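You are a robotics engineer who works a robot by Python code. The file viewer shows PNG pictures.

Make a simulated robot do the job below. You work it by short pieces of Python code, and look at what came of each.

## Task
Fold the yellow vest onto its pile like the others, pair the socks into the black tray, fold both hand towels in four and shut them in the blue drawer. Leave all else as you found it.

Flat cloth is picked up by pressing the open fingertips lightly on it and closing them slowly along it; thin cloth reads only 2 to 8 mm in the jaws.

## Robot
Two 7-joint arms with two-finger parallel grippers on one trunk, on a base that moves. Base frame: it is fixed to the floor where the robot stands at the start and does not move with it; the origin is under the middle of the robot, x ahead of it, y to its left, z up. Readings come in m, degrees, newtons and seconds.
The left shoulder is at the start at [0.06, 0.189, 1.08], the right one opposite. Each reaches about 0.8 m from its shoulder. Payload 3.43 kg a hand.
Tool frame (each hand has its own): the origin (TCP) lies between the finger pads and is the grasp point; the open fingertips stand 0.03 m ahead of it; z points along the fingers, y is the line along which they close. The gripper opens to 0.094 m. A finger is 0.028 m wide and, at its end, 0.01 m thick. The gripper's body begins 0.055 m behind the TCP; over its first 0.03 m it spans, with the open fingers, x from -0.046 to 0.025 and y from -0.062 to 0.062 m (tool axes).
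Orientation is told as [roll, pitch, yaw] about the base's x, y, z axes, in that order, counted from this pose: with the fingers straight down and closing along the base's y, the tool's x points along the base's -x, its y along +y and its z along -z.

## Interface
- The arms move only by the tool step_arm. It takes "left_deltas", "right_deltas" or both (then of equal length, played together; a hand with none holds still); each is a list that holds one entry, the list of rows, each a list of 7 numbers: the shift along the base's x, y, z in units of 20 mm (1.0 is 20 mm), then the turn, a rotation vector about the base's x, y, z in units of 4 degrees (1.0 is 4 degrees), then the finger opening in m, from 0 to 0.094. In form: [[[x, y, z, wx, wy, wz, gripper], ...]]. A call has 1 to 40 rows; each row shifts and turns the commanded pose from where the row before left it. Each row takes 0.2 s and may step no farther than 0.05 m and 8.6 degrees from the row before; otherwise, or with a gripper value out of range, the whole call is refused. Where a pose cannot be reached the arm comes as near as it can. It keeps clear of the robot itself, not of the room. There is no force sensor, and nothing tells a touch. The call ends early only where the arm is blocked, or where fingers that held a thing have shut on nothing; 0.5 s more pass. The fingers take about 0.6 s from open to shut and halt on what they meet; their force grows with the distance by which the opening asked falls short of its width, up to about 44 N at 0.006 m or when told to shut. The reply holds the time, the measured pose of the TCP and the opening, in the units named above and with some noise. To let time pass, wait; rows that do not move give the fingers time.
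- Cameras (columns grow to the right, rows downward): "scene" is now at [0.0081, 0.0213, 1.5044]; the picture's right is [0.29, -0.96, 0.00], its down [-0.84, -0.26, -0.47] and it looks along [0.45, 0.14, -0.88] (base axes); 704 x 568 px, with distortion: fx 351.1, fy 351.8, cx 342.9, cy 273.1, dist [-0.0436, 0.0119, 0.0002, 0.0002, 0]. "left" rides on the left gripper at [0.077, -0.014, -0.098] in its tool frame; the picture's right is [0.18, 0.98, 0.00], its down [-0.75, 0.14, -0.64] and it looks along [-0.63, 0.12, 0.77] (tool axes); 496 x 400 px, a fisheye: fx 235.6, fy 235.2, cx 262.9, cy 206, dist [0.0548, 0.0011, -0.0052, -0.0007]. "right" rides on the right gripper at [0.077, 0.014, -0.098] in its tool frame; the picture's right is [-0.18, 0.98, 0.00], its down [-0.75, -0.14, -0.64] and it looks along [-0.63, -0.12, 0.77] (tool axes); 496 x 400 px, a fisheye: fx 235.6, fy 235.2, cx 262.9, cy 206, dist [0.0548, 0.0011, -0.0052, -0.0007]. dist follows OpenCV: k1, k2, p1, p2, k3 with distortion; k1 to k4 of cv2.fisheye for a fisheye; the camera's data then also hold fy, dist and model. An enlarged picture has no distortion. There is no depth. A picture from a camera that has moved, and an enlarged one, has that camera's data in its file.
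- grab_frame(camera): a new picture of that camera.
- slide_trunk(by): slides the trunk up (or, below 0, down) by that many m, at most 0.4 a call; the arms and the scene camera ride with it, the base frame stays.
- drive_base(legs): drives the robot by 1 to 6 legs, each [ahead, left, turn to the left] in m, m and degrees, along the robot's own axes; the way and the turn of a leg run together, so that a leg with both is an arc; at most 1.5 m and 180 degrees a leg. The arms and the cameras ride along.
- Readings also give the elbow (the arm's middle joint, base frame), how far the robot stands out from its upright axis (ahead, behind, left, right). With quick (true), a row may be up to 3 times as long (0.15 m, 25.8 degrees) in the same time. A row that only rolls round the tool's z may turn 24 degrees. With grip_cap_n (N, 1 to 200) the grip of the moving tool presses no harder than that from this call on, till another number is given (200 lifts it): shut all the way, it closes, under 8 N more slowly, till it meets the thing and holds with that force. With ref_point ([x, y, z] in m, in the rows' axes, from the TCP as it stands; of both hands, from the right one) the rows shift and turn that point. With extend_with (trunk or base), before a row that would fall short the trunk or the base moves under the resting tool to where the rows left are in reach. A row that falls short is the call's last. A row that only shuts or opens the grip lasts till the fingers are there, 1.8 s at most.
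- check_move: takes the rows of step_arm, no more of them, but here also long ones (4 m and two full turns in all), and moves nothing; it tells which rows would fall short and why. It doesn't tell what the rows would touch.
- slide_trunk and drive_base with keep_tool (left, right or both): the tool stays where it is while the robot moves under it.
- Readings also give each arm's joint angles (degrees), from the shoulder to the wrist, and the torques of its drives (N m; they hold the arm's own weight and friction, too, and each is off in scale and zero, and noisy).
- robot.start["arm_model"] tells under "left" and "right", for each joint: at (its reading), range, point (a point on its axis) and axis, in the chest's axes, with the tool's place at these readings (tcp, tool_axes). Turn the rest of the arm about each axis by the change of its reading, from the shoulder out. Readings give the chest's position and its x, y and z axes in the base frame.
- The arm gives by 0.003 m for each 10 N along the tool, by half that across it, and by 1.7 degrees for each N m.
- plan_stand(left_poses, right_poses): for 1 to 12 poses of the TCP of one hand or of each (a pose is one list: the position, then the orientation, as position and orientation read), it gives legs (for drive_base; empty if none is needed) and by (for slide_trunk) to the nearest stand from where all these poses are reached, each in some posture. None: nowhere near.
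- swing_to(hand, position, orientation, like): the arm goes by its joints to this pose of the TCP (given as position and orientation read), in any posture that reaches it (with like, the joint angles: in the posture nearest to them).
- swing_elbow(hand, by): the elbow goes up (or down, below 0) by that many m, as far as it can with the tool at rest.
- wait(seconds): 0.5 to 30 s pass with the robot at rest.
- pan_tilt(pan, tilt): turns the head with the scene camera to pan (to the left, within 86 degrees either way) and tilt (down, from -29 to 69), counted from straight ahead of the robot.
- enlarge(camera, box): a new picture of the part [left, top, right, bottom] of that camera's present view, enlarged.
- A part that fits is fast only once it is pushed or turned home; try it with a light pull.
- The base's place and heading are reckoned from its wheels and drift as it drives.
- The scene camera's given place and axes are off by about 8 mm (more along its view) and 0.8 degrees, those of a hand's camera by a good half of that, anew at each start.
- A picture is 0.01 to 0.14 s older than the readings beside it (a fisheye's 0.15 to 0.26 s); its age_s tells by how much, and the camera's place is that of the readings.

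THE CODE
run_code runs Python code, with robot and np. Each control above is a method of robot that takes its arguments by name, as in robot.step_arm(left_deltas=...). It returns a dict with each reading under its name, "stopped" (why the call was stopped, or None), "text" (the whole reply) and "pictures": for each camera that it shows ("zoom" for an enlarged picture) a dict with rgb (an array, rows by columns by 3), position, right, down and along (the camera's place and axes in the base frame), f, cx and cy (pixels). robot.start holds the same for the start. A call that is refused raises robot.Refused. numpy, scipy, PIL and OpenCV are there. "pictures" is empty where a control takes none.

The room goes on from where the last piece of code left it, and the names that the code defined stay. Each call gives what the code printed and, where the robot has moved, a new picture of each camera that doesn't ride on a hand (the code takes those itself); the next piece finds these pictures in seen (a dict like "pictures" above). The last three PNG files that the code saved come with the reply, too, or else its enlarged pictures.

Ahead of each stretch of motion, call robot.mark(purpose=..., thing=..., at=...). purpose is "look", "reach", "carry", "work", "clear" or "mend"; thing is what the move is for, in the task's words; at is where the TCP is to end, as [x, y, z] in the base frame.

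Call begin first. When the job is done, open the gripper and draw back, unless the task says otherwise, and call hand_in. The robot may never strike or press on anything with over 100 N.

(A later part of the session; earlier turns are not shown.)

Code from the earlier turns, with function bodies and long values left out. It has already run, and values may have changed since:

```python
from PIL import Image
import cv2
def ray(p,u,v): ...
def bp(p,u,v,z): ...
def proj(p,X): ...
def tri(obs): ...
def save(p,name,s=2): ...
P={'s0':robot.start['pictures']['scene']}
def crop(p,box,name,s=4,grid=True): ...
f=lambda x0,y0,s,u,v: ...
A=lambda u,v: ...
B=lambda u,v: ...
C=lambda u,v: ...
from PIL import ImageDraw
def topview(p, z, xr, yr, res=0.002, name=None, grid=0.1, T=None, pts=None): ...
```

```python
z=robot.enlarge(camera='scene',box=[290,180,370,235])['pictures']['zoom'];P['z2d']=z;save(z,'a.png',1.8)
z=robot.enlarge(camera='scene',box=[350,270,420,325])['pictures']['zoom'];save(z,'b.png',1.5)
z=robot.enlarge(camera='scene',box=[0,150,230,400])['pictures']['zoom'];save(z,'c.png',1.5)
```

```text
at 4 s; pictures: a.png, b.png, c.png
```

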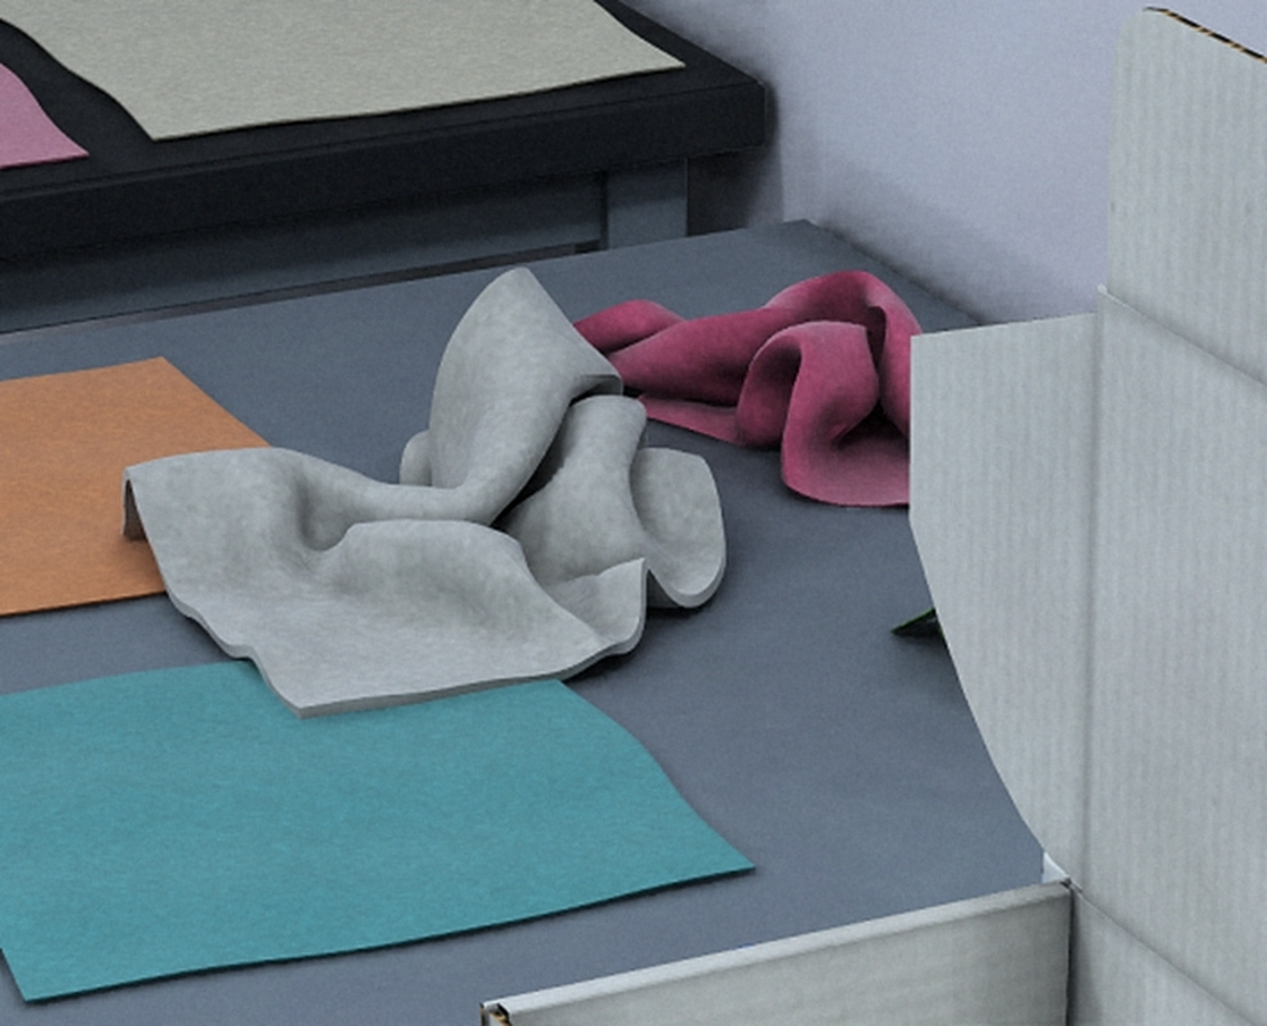

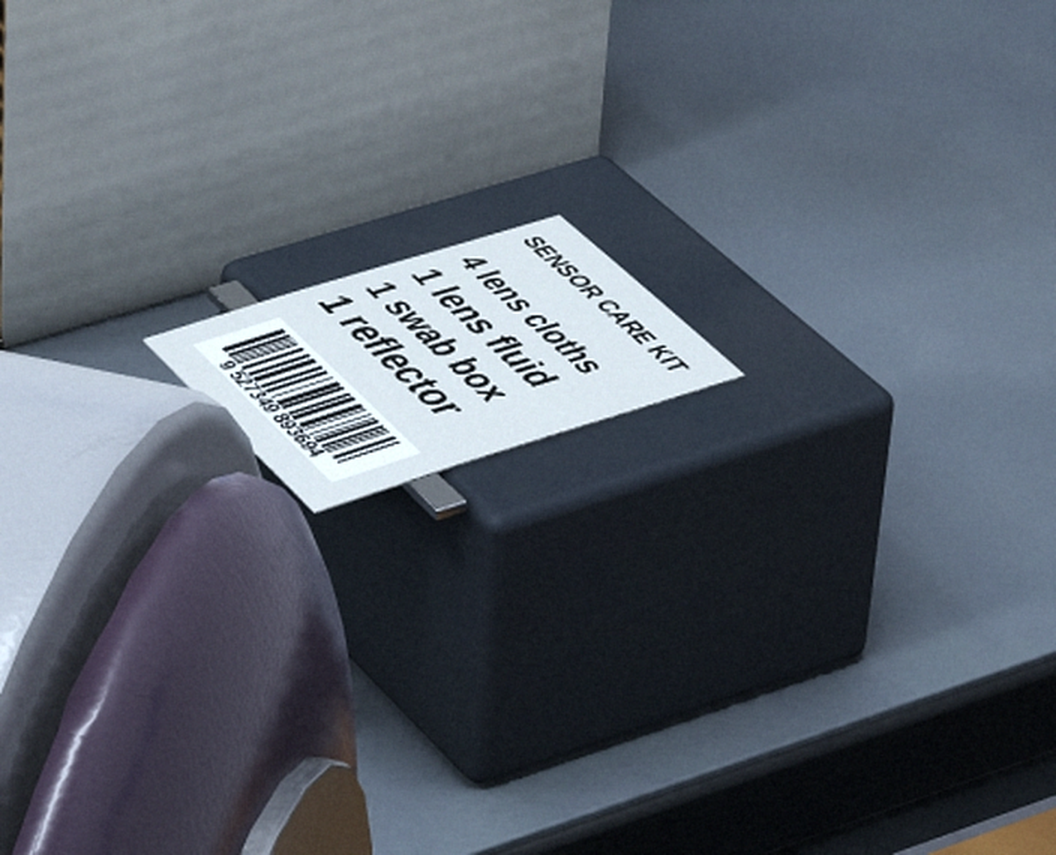

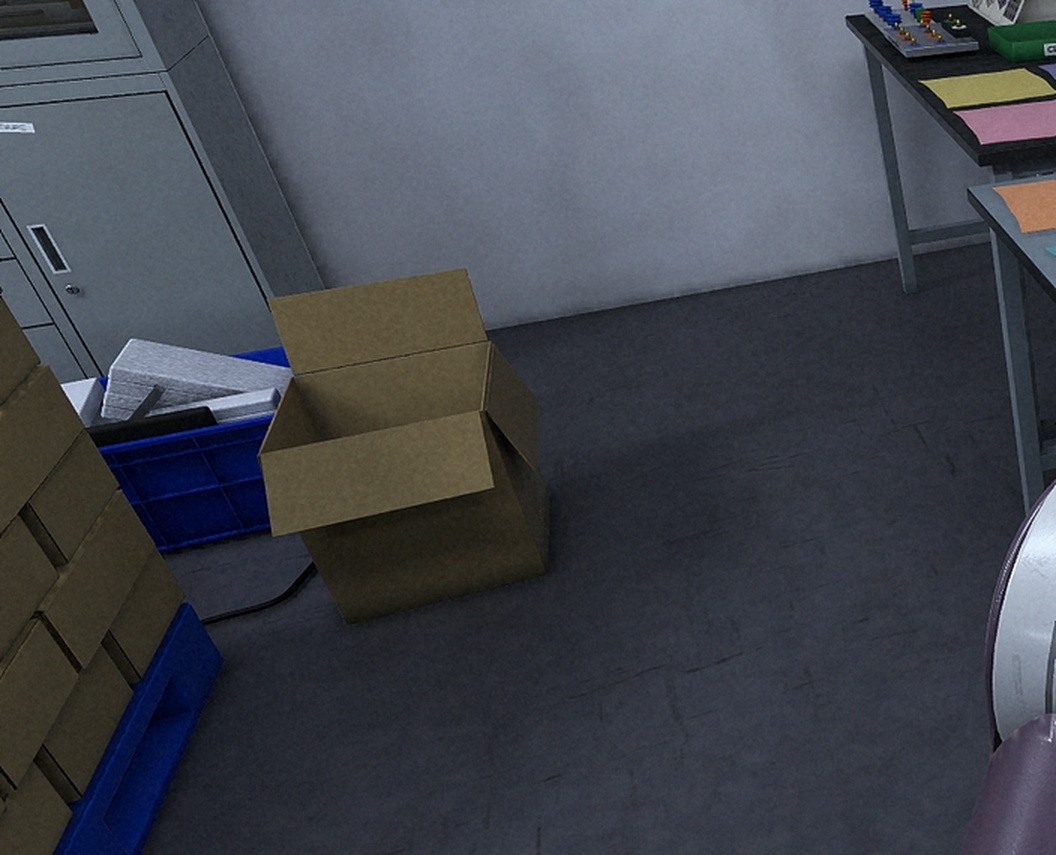

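```python
from scipy.spatial.transform import Rotation as Rot
from scipy.optimize import least_squares
AM=robot.start['arm_model']
R0=np.diag([-1.,1,-1])
def ori2R(o): return Rot.from_euler('xyz',o,degrees=True).as_matrix()@R0
def R2ori(R): return Rot.from_matrix(R@R0.T).as_euler('xyz',degrees=True)
def fk(h,q,allp=False):
    m=AM[h]; R=np.eye(3); t=np.zeros(3); pts=[];axs=[]
    for i in range(7):
        a=np.array(m['axis'][i]);a/=np.linalg.norm(a); p=np.array(m['point'][i])
        pts.append(R@p+t); axs.append(R@a)
        Ri=Rot.from_rotvec(a*np.radians(q[i]-m['at'][i])).as_matrix()
        t=R@(p-Ri@p)+t; R=R@Ri
    X=R@np.array(m['tcp'])+t; RR=R@np.array(m['tool_axes']).T
    return (X,RR,np.array(pts),np.array(axs)) if allp else (X,RR)
def ik(h,X,R,q0=None):
    m=AM[h]; rg=np.array(m['range']); q0=np.array(m['at'] if q0 is None else q0)
    def f(q):
        x,r=fk(h,q); return np.r_[(x-X)*100,Rot.from_matrix(r@R.T).as_rotvec()*20,(q-q0)*1e-4]
    s=least_squares(f,np.clip(q0,rg[:,0]+1.1,rg[:,1]-1.1),bounds=(rg[:,0]+1,rg[:,1]-1),max_nfev=60)
    return s.x,np.linalg.norm(s.fun[:3])/100,np.degrees(np.linalg.norm(s.fun[3:6])/20)
for tilt in [0,20,35]:
  for dz in [-0.20,-0.26,-0.32,-0.40,0.0,0.1,0.25]:
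    ok=[]
    for x in np.arange(0.1,0.86,0.02):
        q,e,a=ik('left',np.array([x,0.189,dz]),ori2R([0,-tilt,0]))
        if e<0.001 and a<0.5: ok.append(x)
    print(tilt,dz,(round(min(ok),2),round(max(ok),2)) if ok else None)
for z in [0.77,0.79]:
    print(z,[bp(P['s1'],*u,z) for u in [(574,341),(416,215),(0,323),(358,449)]])
```

```text
0 -0.2 (np.float64(0.18), np.float64(0.58))
0 -0.26 (np.float64(0.1), np.float64(0.6))
0 -0.32 (np.float64(0.1), np.float64(0.62))
0 -0.4 (np.float64(0.1), np.float64(0.6))
0 0.0 None
0 0.1 None
0 0.25 None
20 -0.2 (np.float64(0.24), np.float64(0.72))
20 -0.26 (np.float64(0.1), np.float64(0.72))
20 -0.32 (np.float64(0.1), np.float64(0.7))
20 -0.4 (np.float64(0.1), np.float64(0.68))
20 0.0 (np.float64(0.3), np.float64(0.62))
20 0.1 None
20 0.25 None
35 -0.2 (np.float64(0.26), np.float64(0.76))
35 -0.26 (np.float64(0.12), np.float64(0.76))
35 -0.32 (np.float64(0.1), np.float64(0.74))
35 -0.4 (np.float64(0.1), np.float64(0.72))
35 0.0 (np.float64(0.36), np.float64(0.74))
35 0.1 (np.float64(0.32), np.float64(0.66))
35 0.25 None
0.77 [array([-0.0808, -1.0146,  0.77  ]), array([ 0.6595, -1.3681,  0.77  ]), array([1.287 , 0.0504, 0.77  ]), array([ 0.2103, -0.3706,  0.77  ])]
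0.79 [array([-0.0786, -0.9901,  0.79  ]), array([ 0.6424, -1.3344,  0.79  ]), array([1.2536, 0.0472, 0.79  ]), array([ 0.2049, -0.3629,  0.79  ])]
at 4 s; pictures: none, as the robot has not moved
```

```python
import time
def RT(yaw=0,tx=0,ty=0):
    # yaw about vertical, then tilt: tx>0 fingers point toward +x, ty>0 fingers point toward +y
    return Rot.from_rotvec(np.radians([ty,-tx,0])).as_matrix()@Rot.from_euler('z',yaw,degrees=True).as_matrix()@R0
t=time.time()
for tilt in [0,20,40,60]:
  out=[]
  for dz in [-0.55,-0.5,-0.45,-0.4,-0.3,-0.2,-0.15,-0.1,-0.05,0.0,0.05,0.1,0.15]:
    ok=[];q=None
    for x in np.arange(0.16,0.82,0.03):
        q,e,a=ik('left',np.array([x,0.30,dz]),RT(-90,tilt),q)
        if e<0.001 and a<0.5: ok.append(x)
    out.append((dz,float(round(min(ok),2)),float(round(max(ok),2))) if ok else (dz,))
  print(tilt,out)
print(time.time()-t)
print(tri([(P['l0'],220,24),(P['r0'],320,35)]))
for z in [0.15,0.2,0.25,0.3]: print(z,bp(P['l0'],215,24,z),bp(P['l0'],135,16,z),bp(P['r0'],215,48,z),bp(P['r0'],320,33,z))
for z in [0.98,1.0]: print(bp(P['s0'],400,369,z),bp(P['s0'],182,495,z),bp(P['s0'],290,535,z))
```

```text
0 [(-0.55, 0.16, 0.52), (-0.5, 0.16, 0.55), (-0.45, 0.16, 0.58), (-0.4, 0.16, 0.58), (-0.3, 0.16, 0.61), (-0.2, 0.16, 0.58), (-0.15, 0.16, 0.55), (-0.1, 0.19, 0.49), (-0.05, 0.19, 0.43), (0.0,), (0.05,), (0.1,), (0.15,)]
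20 [(-0.55, 0.16, 0.58), (-0.5, 0.16, 0.58), (-0.45, 0.16, 0.61), (-0.4, 0.16, 0.61), (-0.3, 0.16, 0.61), (-0.2, 0.16, 0.55), (-0.15, 0.22, 0.52), (-0.1, 0.25, 0.67), (-0.05, 0.28, 0.64), (0.0, 0.28, 0.58), (0.05, 0.28, 0.52), (0.1,), (0.15,)]
40 [(-0.55, 0.16, 0.61), (-0.5, 0.16, 0.64), (-0.45, 0.16, 0.67), (-0.4, 0.16, 0.7), (-0.3, 0.16, 0.73), (-0.2, 0.16, 0.76), (-0.15, 0.16, 0.73), (-0.1, 0.31, 0.73), (-0.05, 0.34, 0.7), (0.0, 0.37, 0.73), (0.05, 0.34, 0.73), (0.1, 0.31, 0.67), (0.15, 0.34, 0.64)]
60 [(-0.55, 0.16, 0.61), (-0.5, 0.16, 0.64), (-0.45, 0.16, 0.7), (-0.4, 0.16, 0.73), (-0.3, 0.16, 0.76), (-0.2, 0.16, 0.79), (-0.15, 0.16, 0.79), (-0.1, 0.16, 0.79), (-0.05, 0.34, 0.79), (0.0, 0.37, 0.79), (0.05, 0.37, 0.79), (0.1, 0.61, 0.76), (0.15, 0.37, 0.76)]
34.9941132068634
(array([0.2158, 0.1256, 0.248 ]), [np.float64(0.010993059993399045), np.float64(0.010993059993399066)])
0.15 [0.2027 0.0944 0.15  ] [ 0.1829 -0.1855  0.15  ] [ 0.213  -0.1625  0.15  ] [0.2233 0.1464 0.15  ]
0.2 [0.2046 0.1041 0.2   ] [ 0.186  -0.1591  0.2   ] [ 0.2127 -0.1532  0.2   ] [0.2223 0.1352 0.2   ]
0.25 [0.2064 0.1137 0.25  ] [ 0.1891 -0.1326  0.25  ] [ 0.2124 -0.1439  0.25  ] [0.2214 0.124  0.25  ]
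0.3 [0.2083 0.1234 0.3   ] [ 0.1921 -0.1062  0.3   ] [ 0.2122 -0.1347  0.3   ] [0.2204 0.1127 0.3   ]
[ 0.1467 -0.0254  0.98  ] [-0.0936  0.2069  0.98  ] [-0.0917  0.0589  0.98  ]
[ 0.1414 -0.0236  1.    ] [-0.0897  0.1998  1.    ] [-0.0879  0.0574  1.    ]
at 4 s; pictures: none, as the robot has not moved
```

```python
HT=-24.2
def RZ(a): return Rot.from_euler('z',a,degrees=True).as_matrix()
def W(p): return np.array(p,float)@RZ(HT).T   # table frame -> base frame
def TB(p): return np.array(p,float)@RZ(HT)    # base -> table frame
ST={'r':robot.start}
def upd(r):
    if 'left_position' in r: ST['r']=r
    return r
def show(r=None):
    r=r or ST['r']
    b=r['robot x, y, heading']
    print('t',r['time'],'stopped',r['stopped'],'| base',TB([b[0],b[1],0])[:2],round(b[2]-HT,1),'chest z',r['chest position'][2],'out',r['stands out'])
    for h in ['left','right']:
        print(' ',h,TB(r[h+'_position']),R2ori(RZ(-HT)@ori2R(r[h+'_orientation'])).round(1),'w',r[h+'_width'],'q',r[h+'_joint angles'],'tq',r[h+'_joint torques'])
def leg_to(X,Y,hd=0,frm=None):
    b=frm if frm is not None else ST['r']['robot x, y, heading']; t=W([X,Y,0]); th=(hd+HT-b[2]+180)%360-180
    d=RZ(-b[2]-th/2)@np.array([t[0]-b[0],t[1]-b[1],0]); a=np.radians(th)/2
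    k=a/np.sin(a) if abs(a)>1e-6 else 1
    return [float(d[0]*k),float(d[1]*k),float(th)]
def drive(X,Y,hd=0,**k):
    r=upd(robot.drive_base(legs=[leg_to(X,Y,hd)],**k)); sync(); return r
CMD={}
def sync(hands=('left','right')):
    r=ST['r']
    for h in hands:
        g=CMD[h][2] if h in CMD else 0.094
        CMD[h]=[TB(r[h+'_position']),RZ(-HT)@ori2R(r[h+'_orientation']),g]
robot.mark(purpose='reach',thing='yellow vest',at=W([0.55,-0.44,1.0]).tolist())
r=upd(robot.slide_trunk(by=0.2)); sync()
r=drive(0.16,-0.15,0); show()
r=upd(robot.pan_tilt(pan=0,tilt=58))
```

```text
t 9.1 stopped None | base [ 0.162  -0.1524] -0.3 chest z 1.2791 out [0.36, 0.26, 0.33, 0.28]
  left [0.471  0.1153 1.0837] [-0.2  0.6 -0.8] w 0.0939 q [17.9, 10.2, 28.1, 125.3, 0.0, 17.1, -18.0] tq [0.58, -8.19, -7.21, -2.17, 0.08, 0.06, 0.02]
  right [ 0.4457 -0.1916  1.0056] [ 0.2 -0.3 -0.5] w 0.0939 q [-33.6, 27.0, 29.3, 121.0, -0.5, 2.1, 34.1] tq [-0.08, -14.42, -7.1, -0.84, -0.05, 0.08, 0.15]
at 11 s; pictures: scene
```

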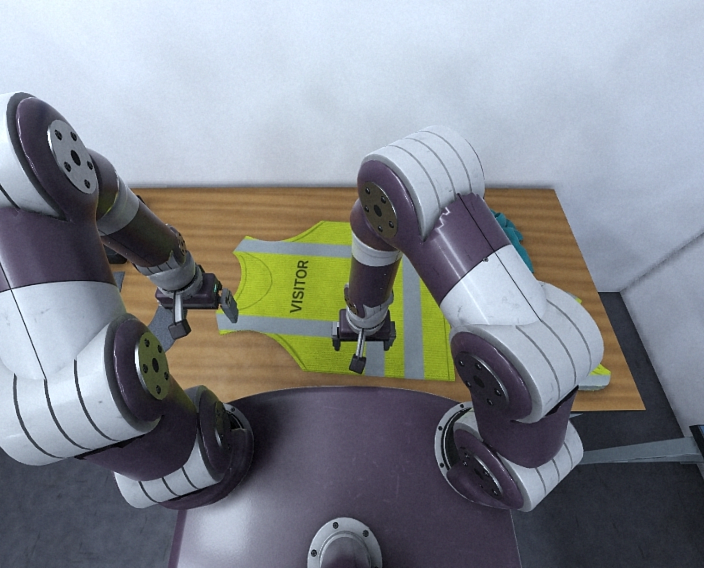

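```python
P['s3']=seen['scene']
def grab(c): return robot.grab_frame(camera=c)['pictures'][c]
def zoom(box,cam='scene'): return robot.enlarge(camera=cam,box=list(map(int,box)))['pictures']['zoom']
P['l3']=grab('left');P['r3']=grab('right')
P['z3']=zoom([200,200,470,400]); save(P['z3'],'a.png',1.7)
save(P['l3'],'b.png');save(P['r3'],'c.png')
```

```text
at 11 s; pictures: a.png, b.png, c.png
```

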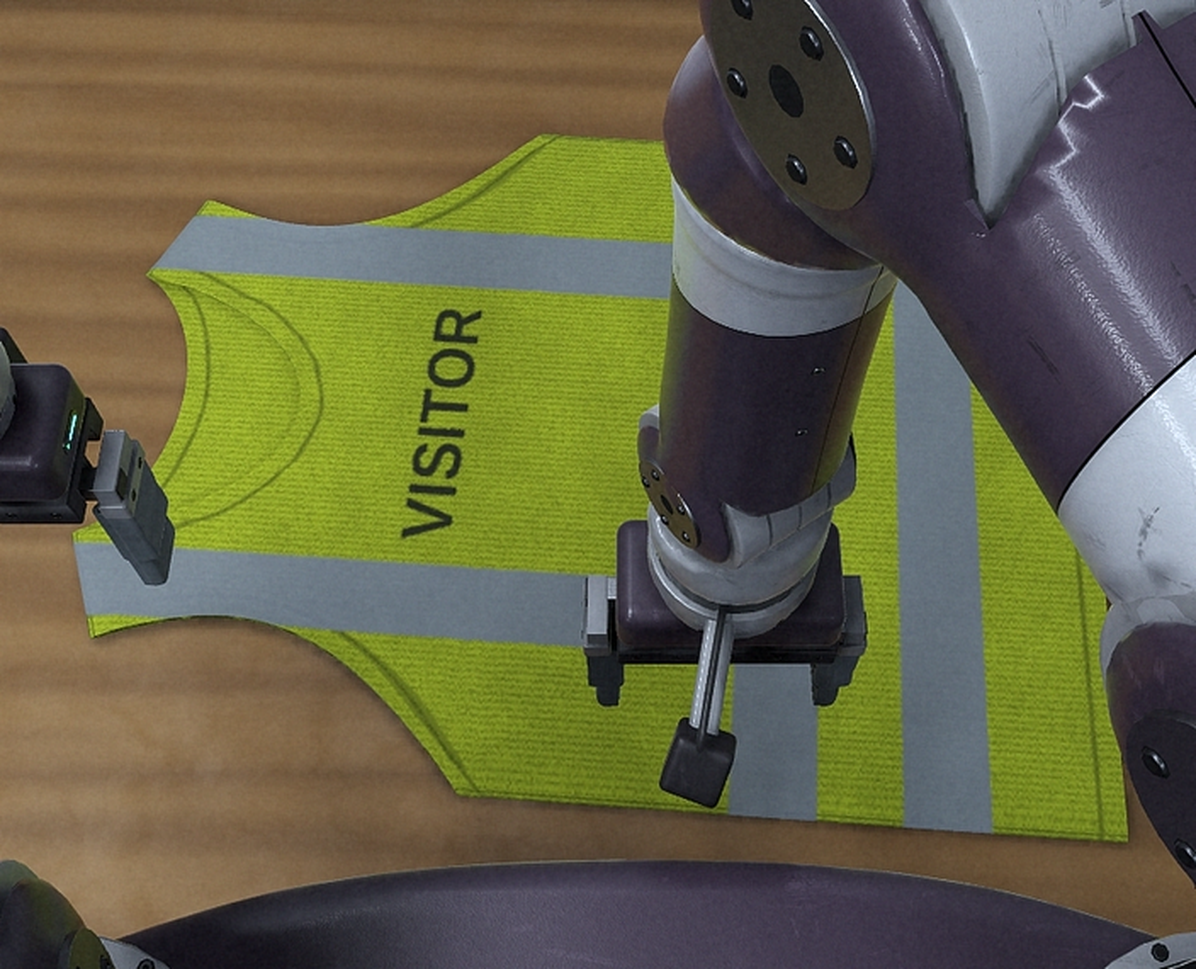

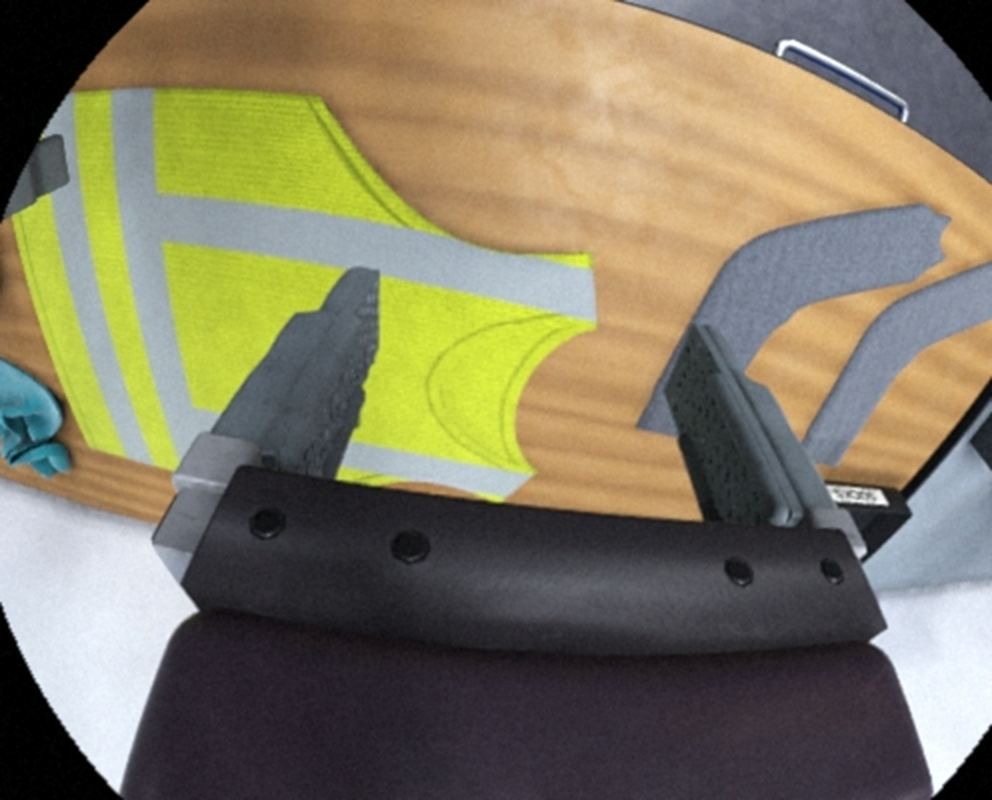

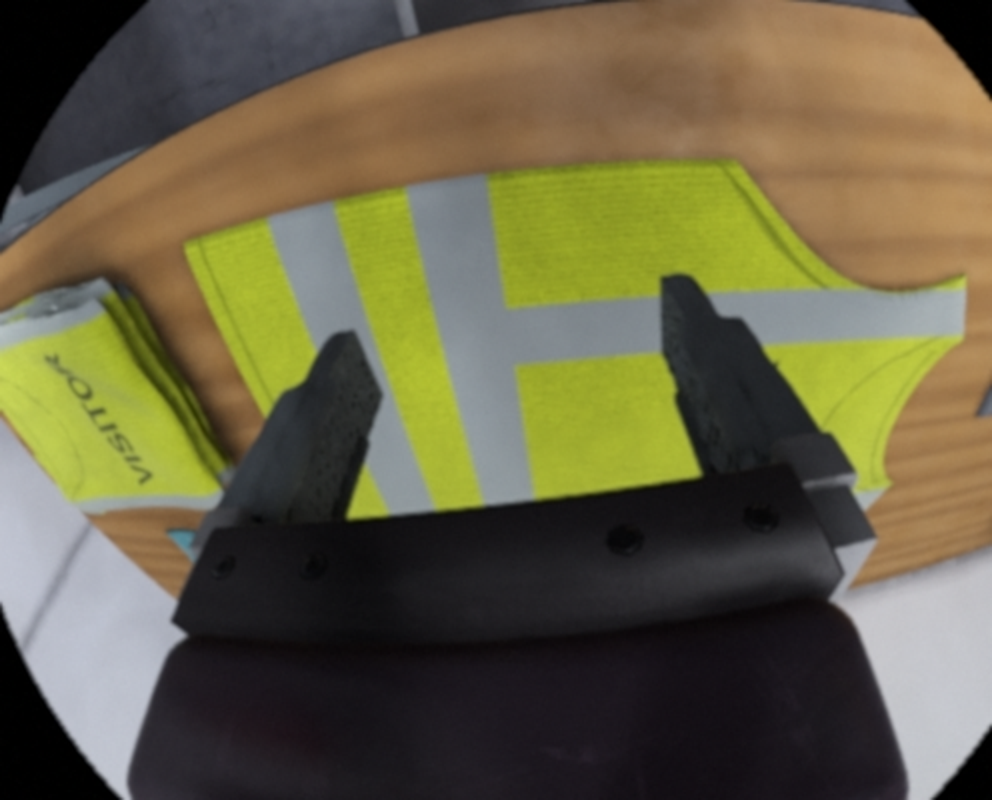

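```python
save(zoom([212,250,292,340]),'a.png',1.6)
save(zoom([400,345,470,395]),'b.png',1.5)
save(zoom([250,320,340,385]),'c.png',1.5)
```

```text
at 11 s; pictures: a.png, b.png, c.png
```

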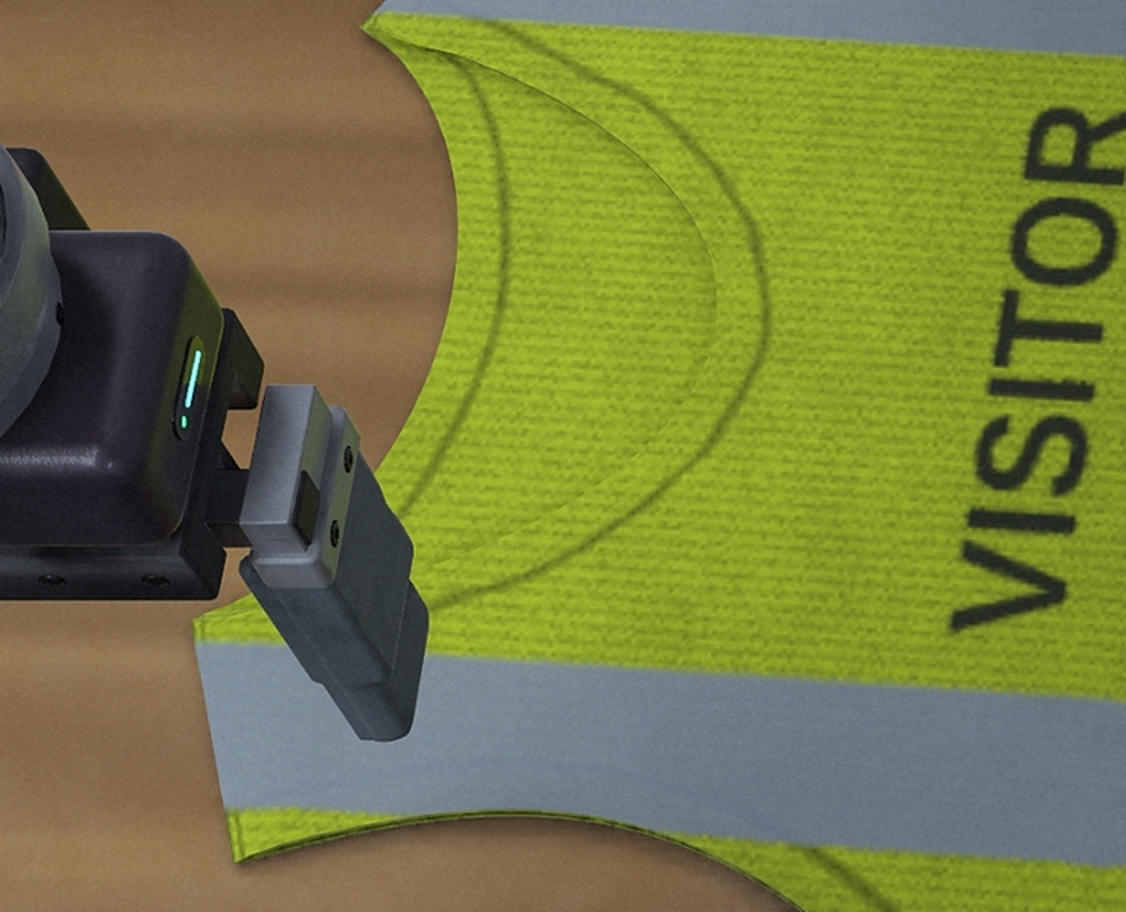

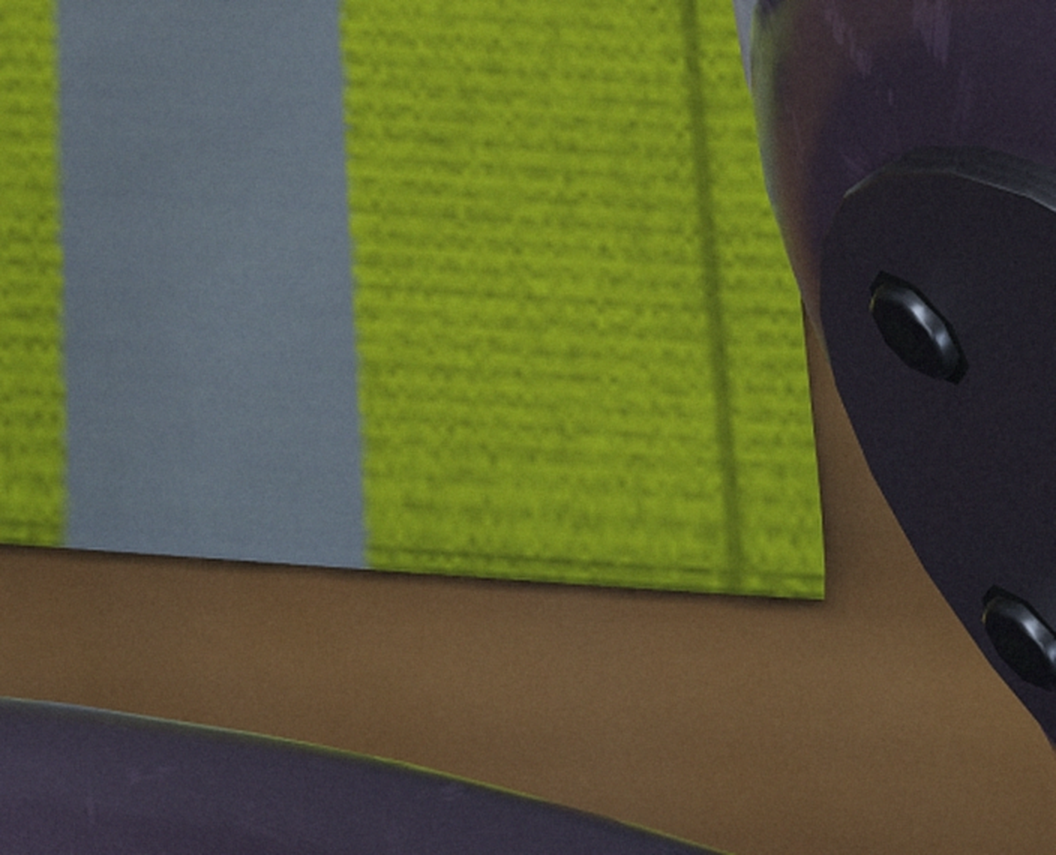

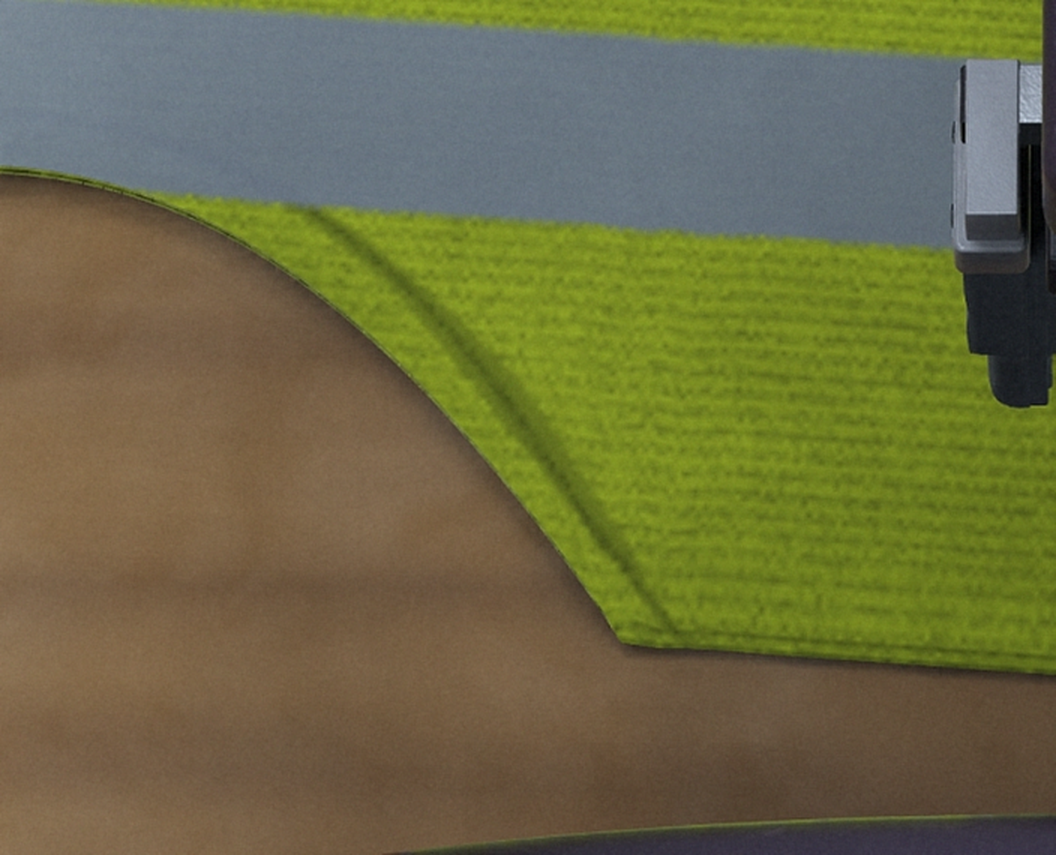

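```python
def o_(k,s,d): return [(k,n,(u+0.5)/s-0.5,(v+0.5)/s-0.5) for n,(u,v) in d.items()]
OBS=o_('z3',1.7,dict(A=(1127,841),B=(457,794),C=(90,637),D=(73,533),E=(147,274),F=(207,201),G=(540,135),b2=(816,821),b3=(905,827),b4=(992,833)))
OBS+=o_('l3',2,dict(B=(321,97),C=(589,254),D=(595,329),E=(535,473),b1=(154,89),b2=(112,90),j1=(157,194),j2=(162,241)))
OBS+=o_('r3',2,dict(A=(185,243),B=(737,161),C=(965,276),D=(963,337),E=(889,486),b4=(267,218),b3=(333,203),b2=(406,188),b1=(487,175),j1=(507,308),j2=(516,365)))
OBS+=o_('z1c',1.5,dict(A=(1007,566),K=(769,183),G=(391,272),F=(113,396),b4=(916,597),b3=(848,620),b2=(782,646),j1=(674,558),j2=(651,507),j3=(587,326),j4=(573,292)))
OBS+=o_('s2',1,dict(D=(567,480),C=(557,507),E=(627,444),F=(656,443)))
CAMOF=dict(z3='scene',z1c='scene',s2='scene',l3='left',r3='right')
def corr(p,c,bs=None):
    q=dict(p); M=np.array([p['right'],p['down'],p['along']]).T
    M2=M@Rot.from_rotvec(c[3:]).as_matrix(); o=np.array(p['position'])+M@c[:3]
    if bs is not None:
        Rb=RZ(np.degrees(bs[2])); M2=Rb@M2; o=Rb@o+np.array([bs[0],bs[1],0])
    q['right'],q['down'],q['along']=M2.T; q['position']=o; return q
names=sorted({o[1] for o in OBS})
x0=np.zeros(22+2*len(names)); x0[21]=0.79
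for i,n in enumerate(names):
    o=[o for o in OBS if o[1]==n][0]; x0[22+2*i:24+2*i]=bp(P[o[0]],o[2],o[3],0.79)[:2]
r=ST['r']; Rr=ori2R(r['right_orientation']); pr=np.array(r['right_position'])
tips=[(pr+Rr@[0.008,0.052,0.03],(607,702)),(pr+Rr@[0.008,-0.052,0.03],(824,703))]
def res(x):
    C=dict(scene=x[:6],left=x[6:12],right=x[12:18]); out=[]
    Q={k:corr(P[k],C[c],x[18:21] if k in('z1c','s2') else None) for k,c in CAMOF.items()}
    for k,n,u,v in OBS:
        i=names.index(n); out+=list((proj(Q[k],[*x[22+2*i:24+2*i],x[21]])[0]-[u,v])/0.7)
    for X,uv in tips: out+=list((proj(Q['z3'],X)[0]-(np.array(uv)+0.5)/1.7+0.5)/4)
    out+=list(x[:6]/[.005,.005,.008,.009,.009,.009])+list(x[6:12]/[.004,.004,.004,.006,.006,.006])+list(x[12:18]/[.004,.004,.004,.006,.006,.006])+list(x[18:21]/[.008,.008,.01])
    return np.array(out)
s=least_squares(res,x0); x=s.x
print(s.cost,x[:6],x[6:12],x[12:18],x[18:22]); print(np.sqrt(np.diag(np.linalg.inv(s.jac.T@s.jac)))[:22])
V={n:TB([*x[22+2*i:24+2*i],x[21]]) for i,n in enumerate(names)}
for n in V: print(n,V[n])
CAL=dict(scene=x[:6],left=x[6:12],right=x[12:18]); BS0=x[18:21].copy()
print(s.fun[2*len(OBS):2*len(OBS)+4])
```

```text
29.08767466398222 [-0.003  -0.0034  0.003  -0.0081  0.0049 -0.0008] [-0.0007  0.0084  0.0057 -0.0124  0.0082 -0.0028] [ 0.0021  0.0025 -0.0003  0.0018  0.0036 -0.0055] [ 0.001  -0.0001  0.0024  0.8048]
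[0.0027 0.0032 0.0021 0.0042 0.0035 0.0017 0.0025 0.0025 0.0026 0.0045 0.0045 0.003  0.002  0.0023 0.0026 0.0047 0.0033 0.0023 0.0012 0.0014 0.0016
 0.0037]
A [ 0.4071 -0.4399  0.8048]
B [ 0.4382 -0.05    0.8048]
C [0.5384 0.1818 0.8048]
D [0.6084 0.2055 0.8048]
E [0.8127 0.1886 0.8048]
F [0.8772 0.156  0.8048]
G [ 0.9379 -0.0892  0.8048]
K [ 0.9079 -0.4833  0.8048]
b1 [ 0.4253 -0.2089  0.8048]
b2 [ 0.421  -0.2602  0.8048]
b3 [ 0.4176 -0.3116  0.8048]
b4 [ 0.4131 -0.3632  0.8048]
j1 [ 0.5204 -0.2174  0.8048]
j2 [ 0.57   -0.2196  0.8048]
j3 [ 0.7839 -0.238   0.8048]
j4 [ 0.8335 -0.2406  0.8048]
[-0.2793 -1.2812 -1.2628 -1.3841]
at 11 s; pictures: none, as the robot has not moved
```

```python
def cc(p,cam,old=False): return corr(p,CAL[cam],BS0 if old else None)
def tv(p,z,xr,yr,name,res=0.001,grid=0.05,pts=None): return topview(p,z,xr,yr,res=res,name=name,grid=grid,T=W,pts=pts)
Za=cc(P['z1a'],'scene',True); R3=cc(P['r3'],'right')
best=[]
for z in np.arange(0.81,0.88,0.005):
    a=topview(Za,z,(0.42,0.58),(-0.68,-0.56),res=0.001,T=W)[:,:,1].astype(np.float32)
    b=topview(R3,z,(0.39,0.61),(-0.71,-0.53),res=0.001,T=W)[:,:,1].astype(np.float32)
    m=cv2.matchTemplate(b,cv2.GaussianBlur(a,(0,0),2),cv2.TM_CCOEFF_NORMED); _,mx,_,loc=cv2.minMaxLoc(m)
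    print(round(z,3),round(mx,2),np.array(loc)-30)
tv(Za,0.835,(0.3,0.75),(-0.95,-0.45),'a.png',res=0.0005)
tv(R3,0.835,(0.3,0.75),(-0.95,-0.45),'b.png',res=0.0005)
tv(cc(P['s3'],'scene'),0.80,(0.2,1.2),(-1.1,0.7),'c.png',res=0.0015,grid=0.1)
```

```text
0.81 0.8 [30  8]
0.815 0.82 [27  7]
0.82 0.84 [23  6]
0.825 0.85 [19  5]
0.83 0.87 [14  5]
0.835 0.88 [10  4]
0.84 0.88 [5 3]
0.845 0.88 [1 2]
0.85 0.88 [-4  2]
0.855 0.87 [-8  1]
0.86 0.86 [-12   0]
0.865 0.82 [-17   0]
0.87 0.78 [-21  -1]
0.875 0.74 [-26  -1]
at 11 s; pictures: a.png, b.png, c.png
```

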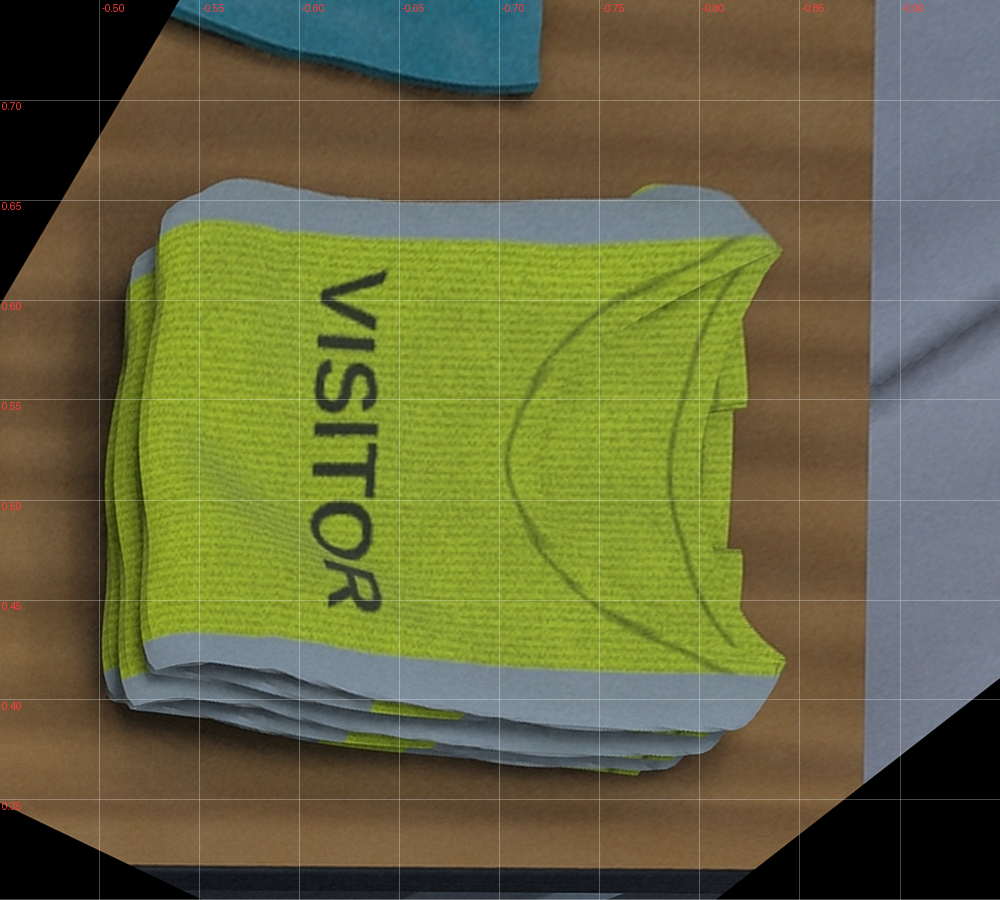

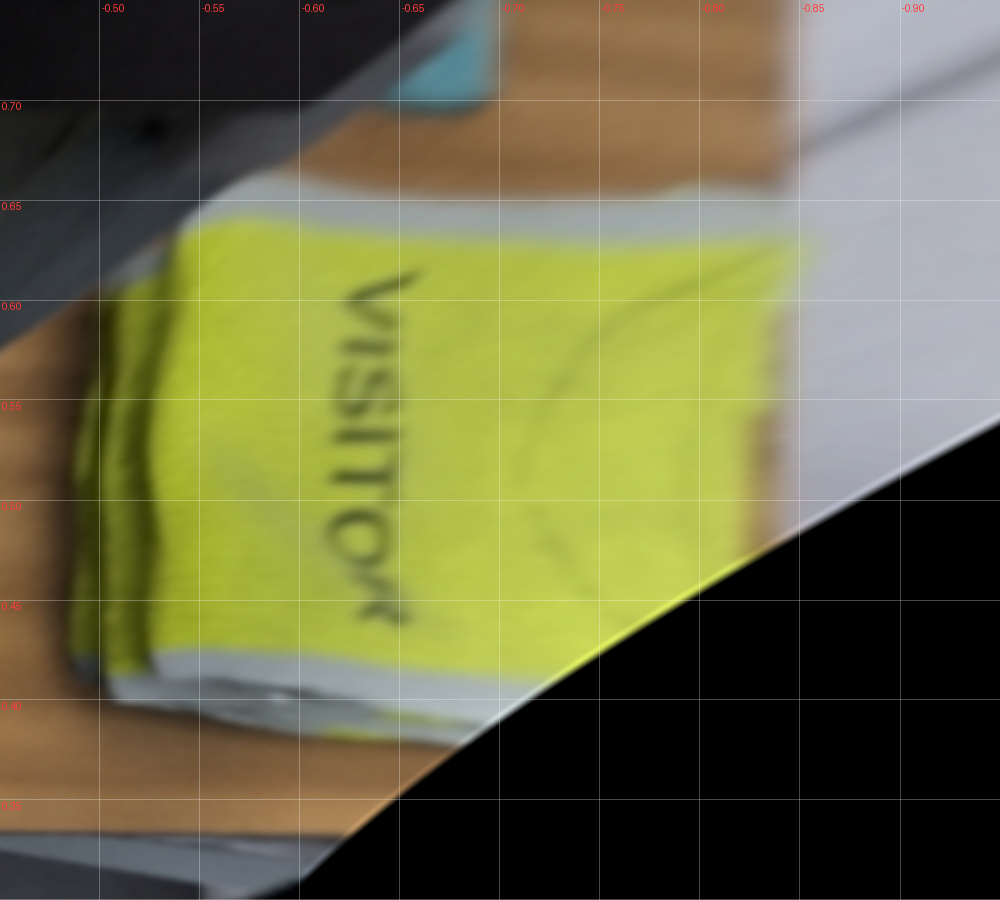

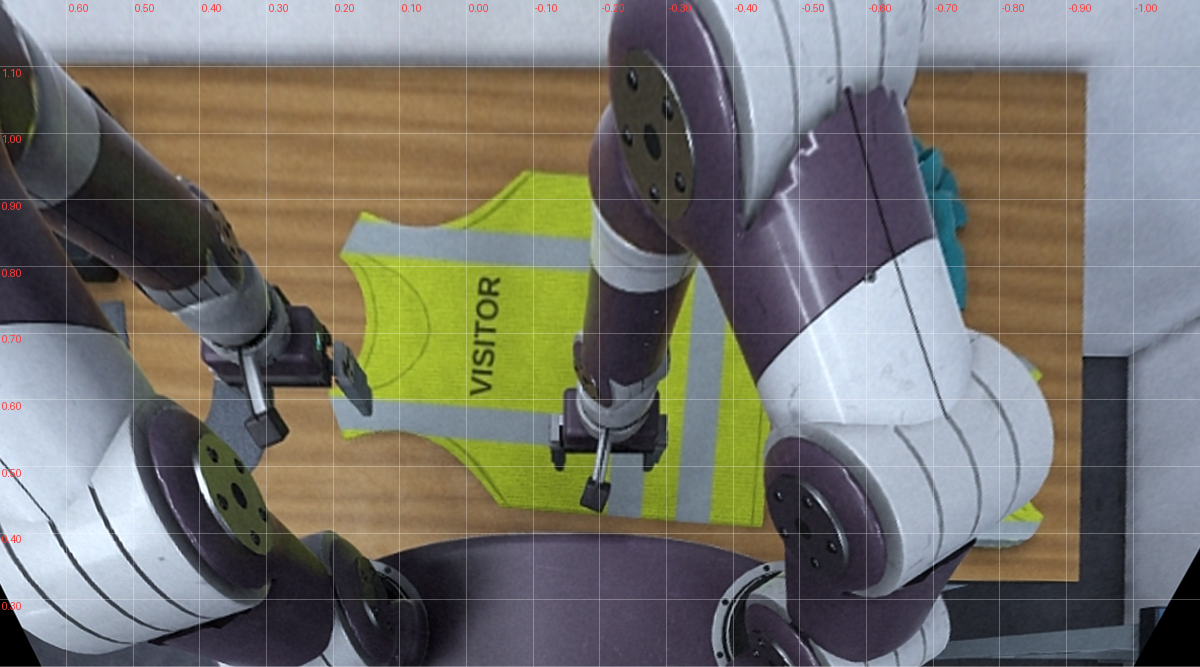

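```python
from scipy.spatial.transform import Slerp
from scipy.ndimage import gaussian_filter1d
def plan(wps,v=0.04,w=7.5,smooth=0.0,ease=True,start=None,nmin=1):
    # wps: {hand:[(pos,R,g),...]} in table frame; None keeps the former value
    hands=list(wps); n=len(wps[hands[0]]); K={}
    for h in hands:
        k=[list((start or CMD)[h])]
        for p,R,g in wps[h]:
            k.append([k[-1][0] if p is None else np.array(p,float),k[-1][1] if R is None else R,k[-1][2] if g is None else g])
        K[h]=k
    L=[max(max(np.linalg.norm(K[h][i+1][0]-K[h][i][0])/v,np.degrees(Rot.from_matrix(K[h][i+1][1]@K[h][i][1].T).magnitude())/w,0.05) for h in hands) for i in range(n)]
    S=np.r_[0,np.cumsum(L)]; T=S[-1]
    N=max(nmin,int(np.ceil(T+(1.5 if ease and T>2 else 0))))
    sp=np.ones(N)
    if ease and T>2 and N>=4: sp[0]=sp[-1]=0.45; sp[1]=sp[-2]=0.8
    ss=np.r_[0,np.cumsum(sp)]/sp.sum()*T; ss[-1]=T
    out={};path={}
    for h in hands:
        dn=np.linspace(0,T,600)
        Pd=np.stack([np.interp(dn,S,[k[0][j] for k in K[h]]) for j in range(3)],1)
        if smooth>0:
            sg=min(smooth/T*600,140); pad=int(4*sg)+1
            E=np.r_[2*Pd[0]-Pd[pad:0:-1],Pd,2*Pd[-1]-Pd[-2:-pad-2:-1]]
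            Pd=gaussian_filter1d(E,sg,axis=0)[pad:-pad]
        Pp=np.stack([np.interp(ss,dn,Pd[:,j]) for j in range(3)],1)
        Rs=Slerp(S,Rot.from_matrix([k[1] for k in K[h]]))(ss); G=np.interp(ss,S,[k[2] for k in K[h]])
        rows=[]
        for i in range(N):
            d=W(Pp[i+1]-Pp[i])/0.02; rv=W(np.degrees((Rs[i+1]*Rs[i].inv()).as_rotvec()))/4
            rows.append([*map(float,d),*map(float,rv),float(np.clip(G[i+1],0,0.094))])
        out[h]=rows; path[h]=[[Pp[i],Rs[i].as_matrix(),G[i]] for i in range(1,N+1)]
    return out,path
def check(left=None,right=None,**k):
    wps={h:x for h,x in (('left',left),('right',right)) if x}
    rows,_=plan(wps,**k); N=len(next(iter(rows.values())))
    if N>40:
        k=dict(k); f=N/37; k['v']=k.get('v',0.04)*f; k['w']=k.get('w',7.5)*f; rows,_=plan(wps,**k)
    r=robot.check_move(**{h+'_deltas':[rows[h]] for h in rows}); print(len(next(iter(rows.values()))),'rows:',r['text']); return r
def move(left=None,right=None,free=True,kw={},**k):
    wps={h:x for h,x in (('left',left),('right',right)) if x}
    if free: sync(list(wps))
    rows,path=plan(wps,**k); N=len(next(iter(rows.values())))
    for a in range(0,N,40):
        r=upd(robot.step_arm(**{h+'_deltas':[rows[h][a:a+40]] for h in rows},**kw))
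        for h in rows: CMD[h]=path[h][min(N,a+40)-1]
        if r['stopped']:
            print('STOPPED',r['stopped']); sync(list(wps)); raise RuntimeError(r['text'])
    return r
def mark(purpose,thing,at): robot.mark(purpose=purpose,thing=thing,at=W(at).tolist())
def err():
    r=ST['r']; return {h:((TB(r[h+'_position'])-CMD[h][0])*1000).round(1) for h in CMD}
sync()
RL=RT(-94.6);RR_=RT(85.4)
pl=np.array([0.576,0.168,0.0]);pr=np.array([0.528,-0.422,0.0]);Z=np.array([0,0,1.])
r=check(left=[(pl+Z*0.83,RL,0.04),([0.55,0.165,1.22],RT(-90,20),None),([0.38,0.165,1.22],RT(-90,0),None),([0.74,0.165,0.84],RT(-90,10),None)],
      right=[(pr+Z*0.83,RR_,0.04),([0.55,-0.425,1.22],RT(90,20),None),([0.38,-0.425,1.22],RT(90,0),None),([0.74,-0.425,0.84],RT(90,10),None)])
print({k:v for k,v in r.items() if k!='text'})
```

```text
37 rows: right hand would fall short: row 21, 22, 23, 24, 35, 36, 37 (row 21: joint 5 at its end (1 is at the shoulder); short by 0.009 m and 0.0 degrees; another posture of the arm reaches the last pose; with extend_with the robot looks for a place from which the rows are in reach)
{'stopped': None, 'right hand would fall short': 'row 21, 22, 23, 24, 35, 36, 37 (row 21: joint 5 at its end (1 is at the shoulder); short by 0.009 m and 0.0 degrees; another posture of the arm reaches the last pose; with extend_with the robot looks for a place from which the rows are in reach)', 'pictures': {}}
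at 11 s; pictures: scene
```

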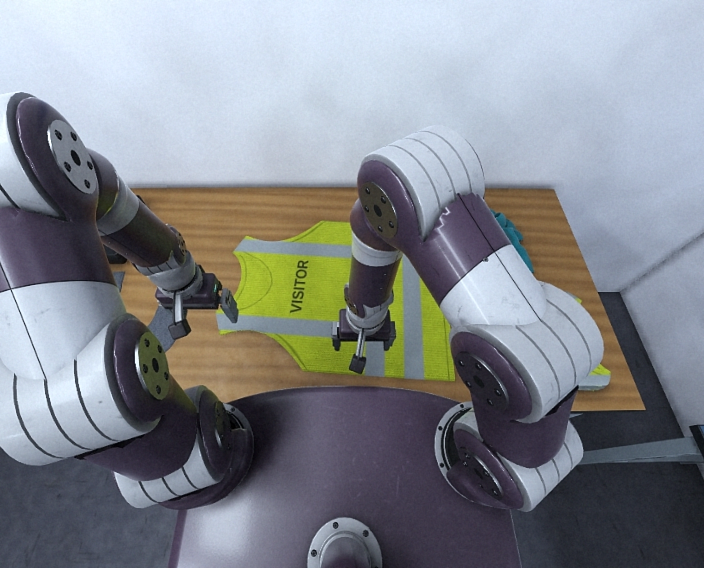

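```python
def check(left=None,right=None,**k):
    wps={h:x for h,x in (('left',left),('right',right)) if x}
    rows,path=plan(wps,**k); N=len(next(iter(rows.values())))
    if N>40:
        k=dict(k); f=N/37; k['v']=k.get('v',0.04)*f; k['w']=k.get('w',7.5)*f; rows,path=plan(wps,**k)
    r=robot.check_move(**{h+'_deltas':[rows[h]] for h in rows}); print(len(next(iter(rows.values()))),'rows:',r['text'])
    import re
    for h in rows:
        m=re.search(r'\(row (\d+)',r.get(h+' hand would fall short','') or '')
        if m: print('   ',h,'at',path[h][int(m.group(1))-1][0])
    return r
for xe in [0.72,0.74]:
  r=check(left=[(pl+Z*0.83,RL,0.04),([0.52,0.155,1.22],RT(-90),None),([0.37,0.155,1.22],RT(-90,0),None),([xe,0.155,0.84],RT(-90,0),None)],
      right=[(pr+Z*0.83,RR_,0.04),([0.52,-0.435,1.22],RT(90),None),([0.37,-0.435,1.22],RT(90,0),None),([xe,-0.435,0.84],RT(90,0),None)])
```

```text
37 rows: every row is in reach
38 rows: every row is in reach
at 11 s; pictures: scene
```

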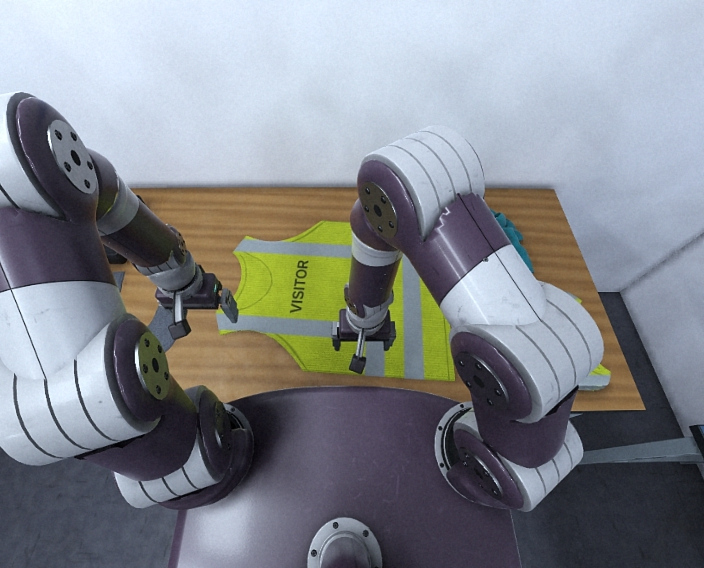

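```python
mark('reach','yellow vest',pl+Z*0.85)
move(left=[(pl+Z*0.90,RL,0.04),(pl+Z*0.85,RL,0.04)],right=[(pr+Z*0.90,RR_,0.04),(pr+Z*0.85,RR_,0.04)],smooth=0.7)
show(); print(err())
def hands(tag=None,s=2):
    L=grab('left');R=grab('right')
    if tag: P['l'+tag]=L;P['r'+tag]=R
    save(L,'b.png',s);save(R,'c.png',s); return L,R
L,R=hands('4')
P['s4']=grab('scene'); save(zoom([170,200,520,420]),'a.png',1.7)
```

```text
t 15.1 stopped None | base [ 0.1619 -0.1523] -0.3 chest z 1.2763 out [0.47, 0.26, 0.43, 0.37]
  left [0.5758 0.168  0.8509] [  0.1   0.1 -94.7] w 0.0399 q [20.8, 62.1, 27.0, 82.0, -0.2, 8.7, -114.8] tq [0.29, -14.05, -8.16, -1.75, 0.01, 0.08, 0.07]
  right [ 0.5275 -0.4224  0.8514] [-0.1 -0.2 85.5] w 0.0399 q [14.5, 53.5, 39.7, 86.8, -73.2, -0.3, -27.4] tq [-0.15, -18.14, -7.45, -0.98, 0.01, 0.09, 0.11]
{'left': array([-0.2,  0. ,  0.9]), 'right': array([-0.5, -0.4,  1.4])}
at 15 s; pictures: scene, b.png, c.png, a.png
```

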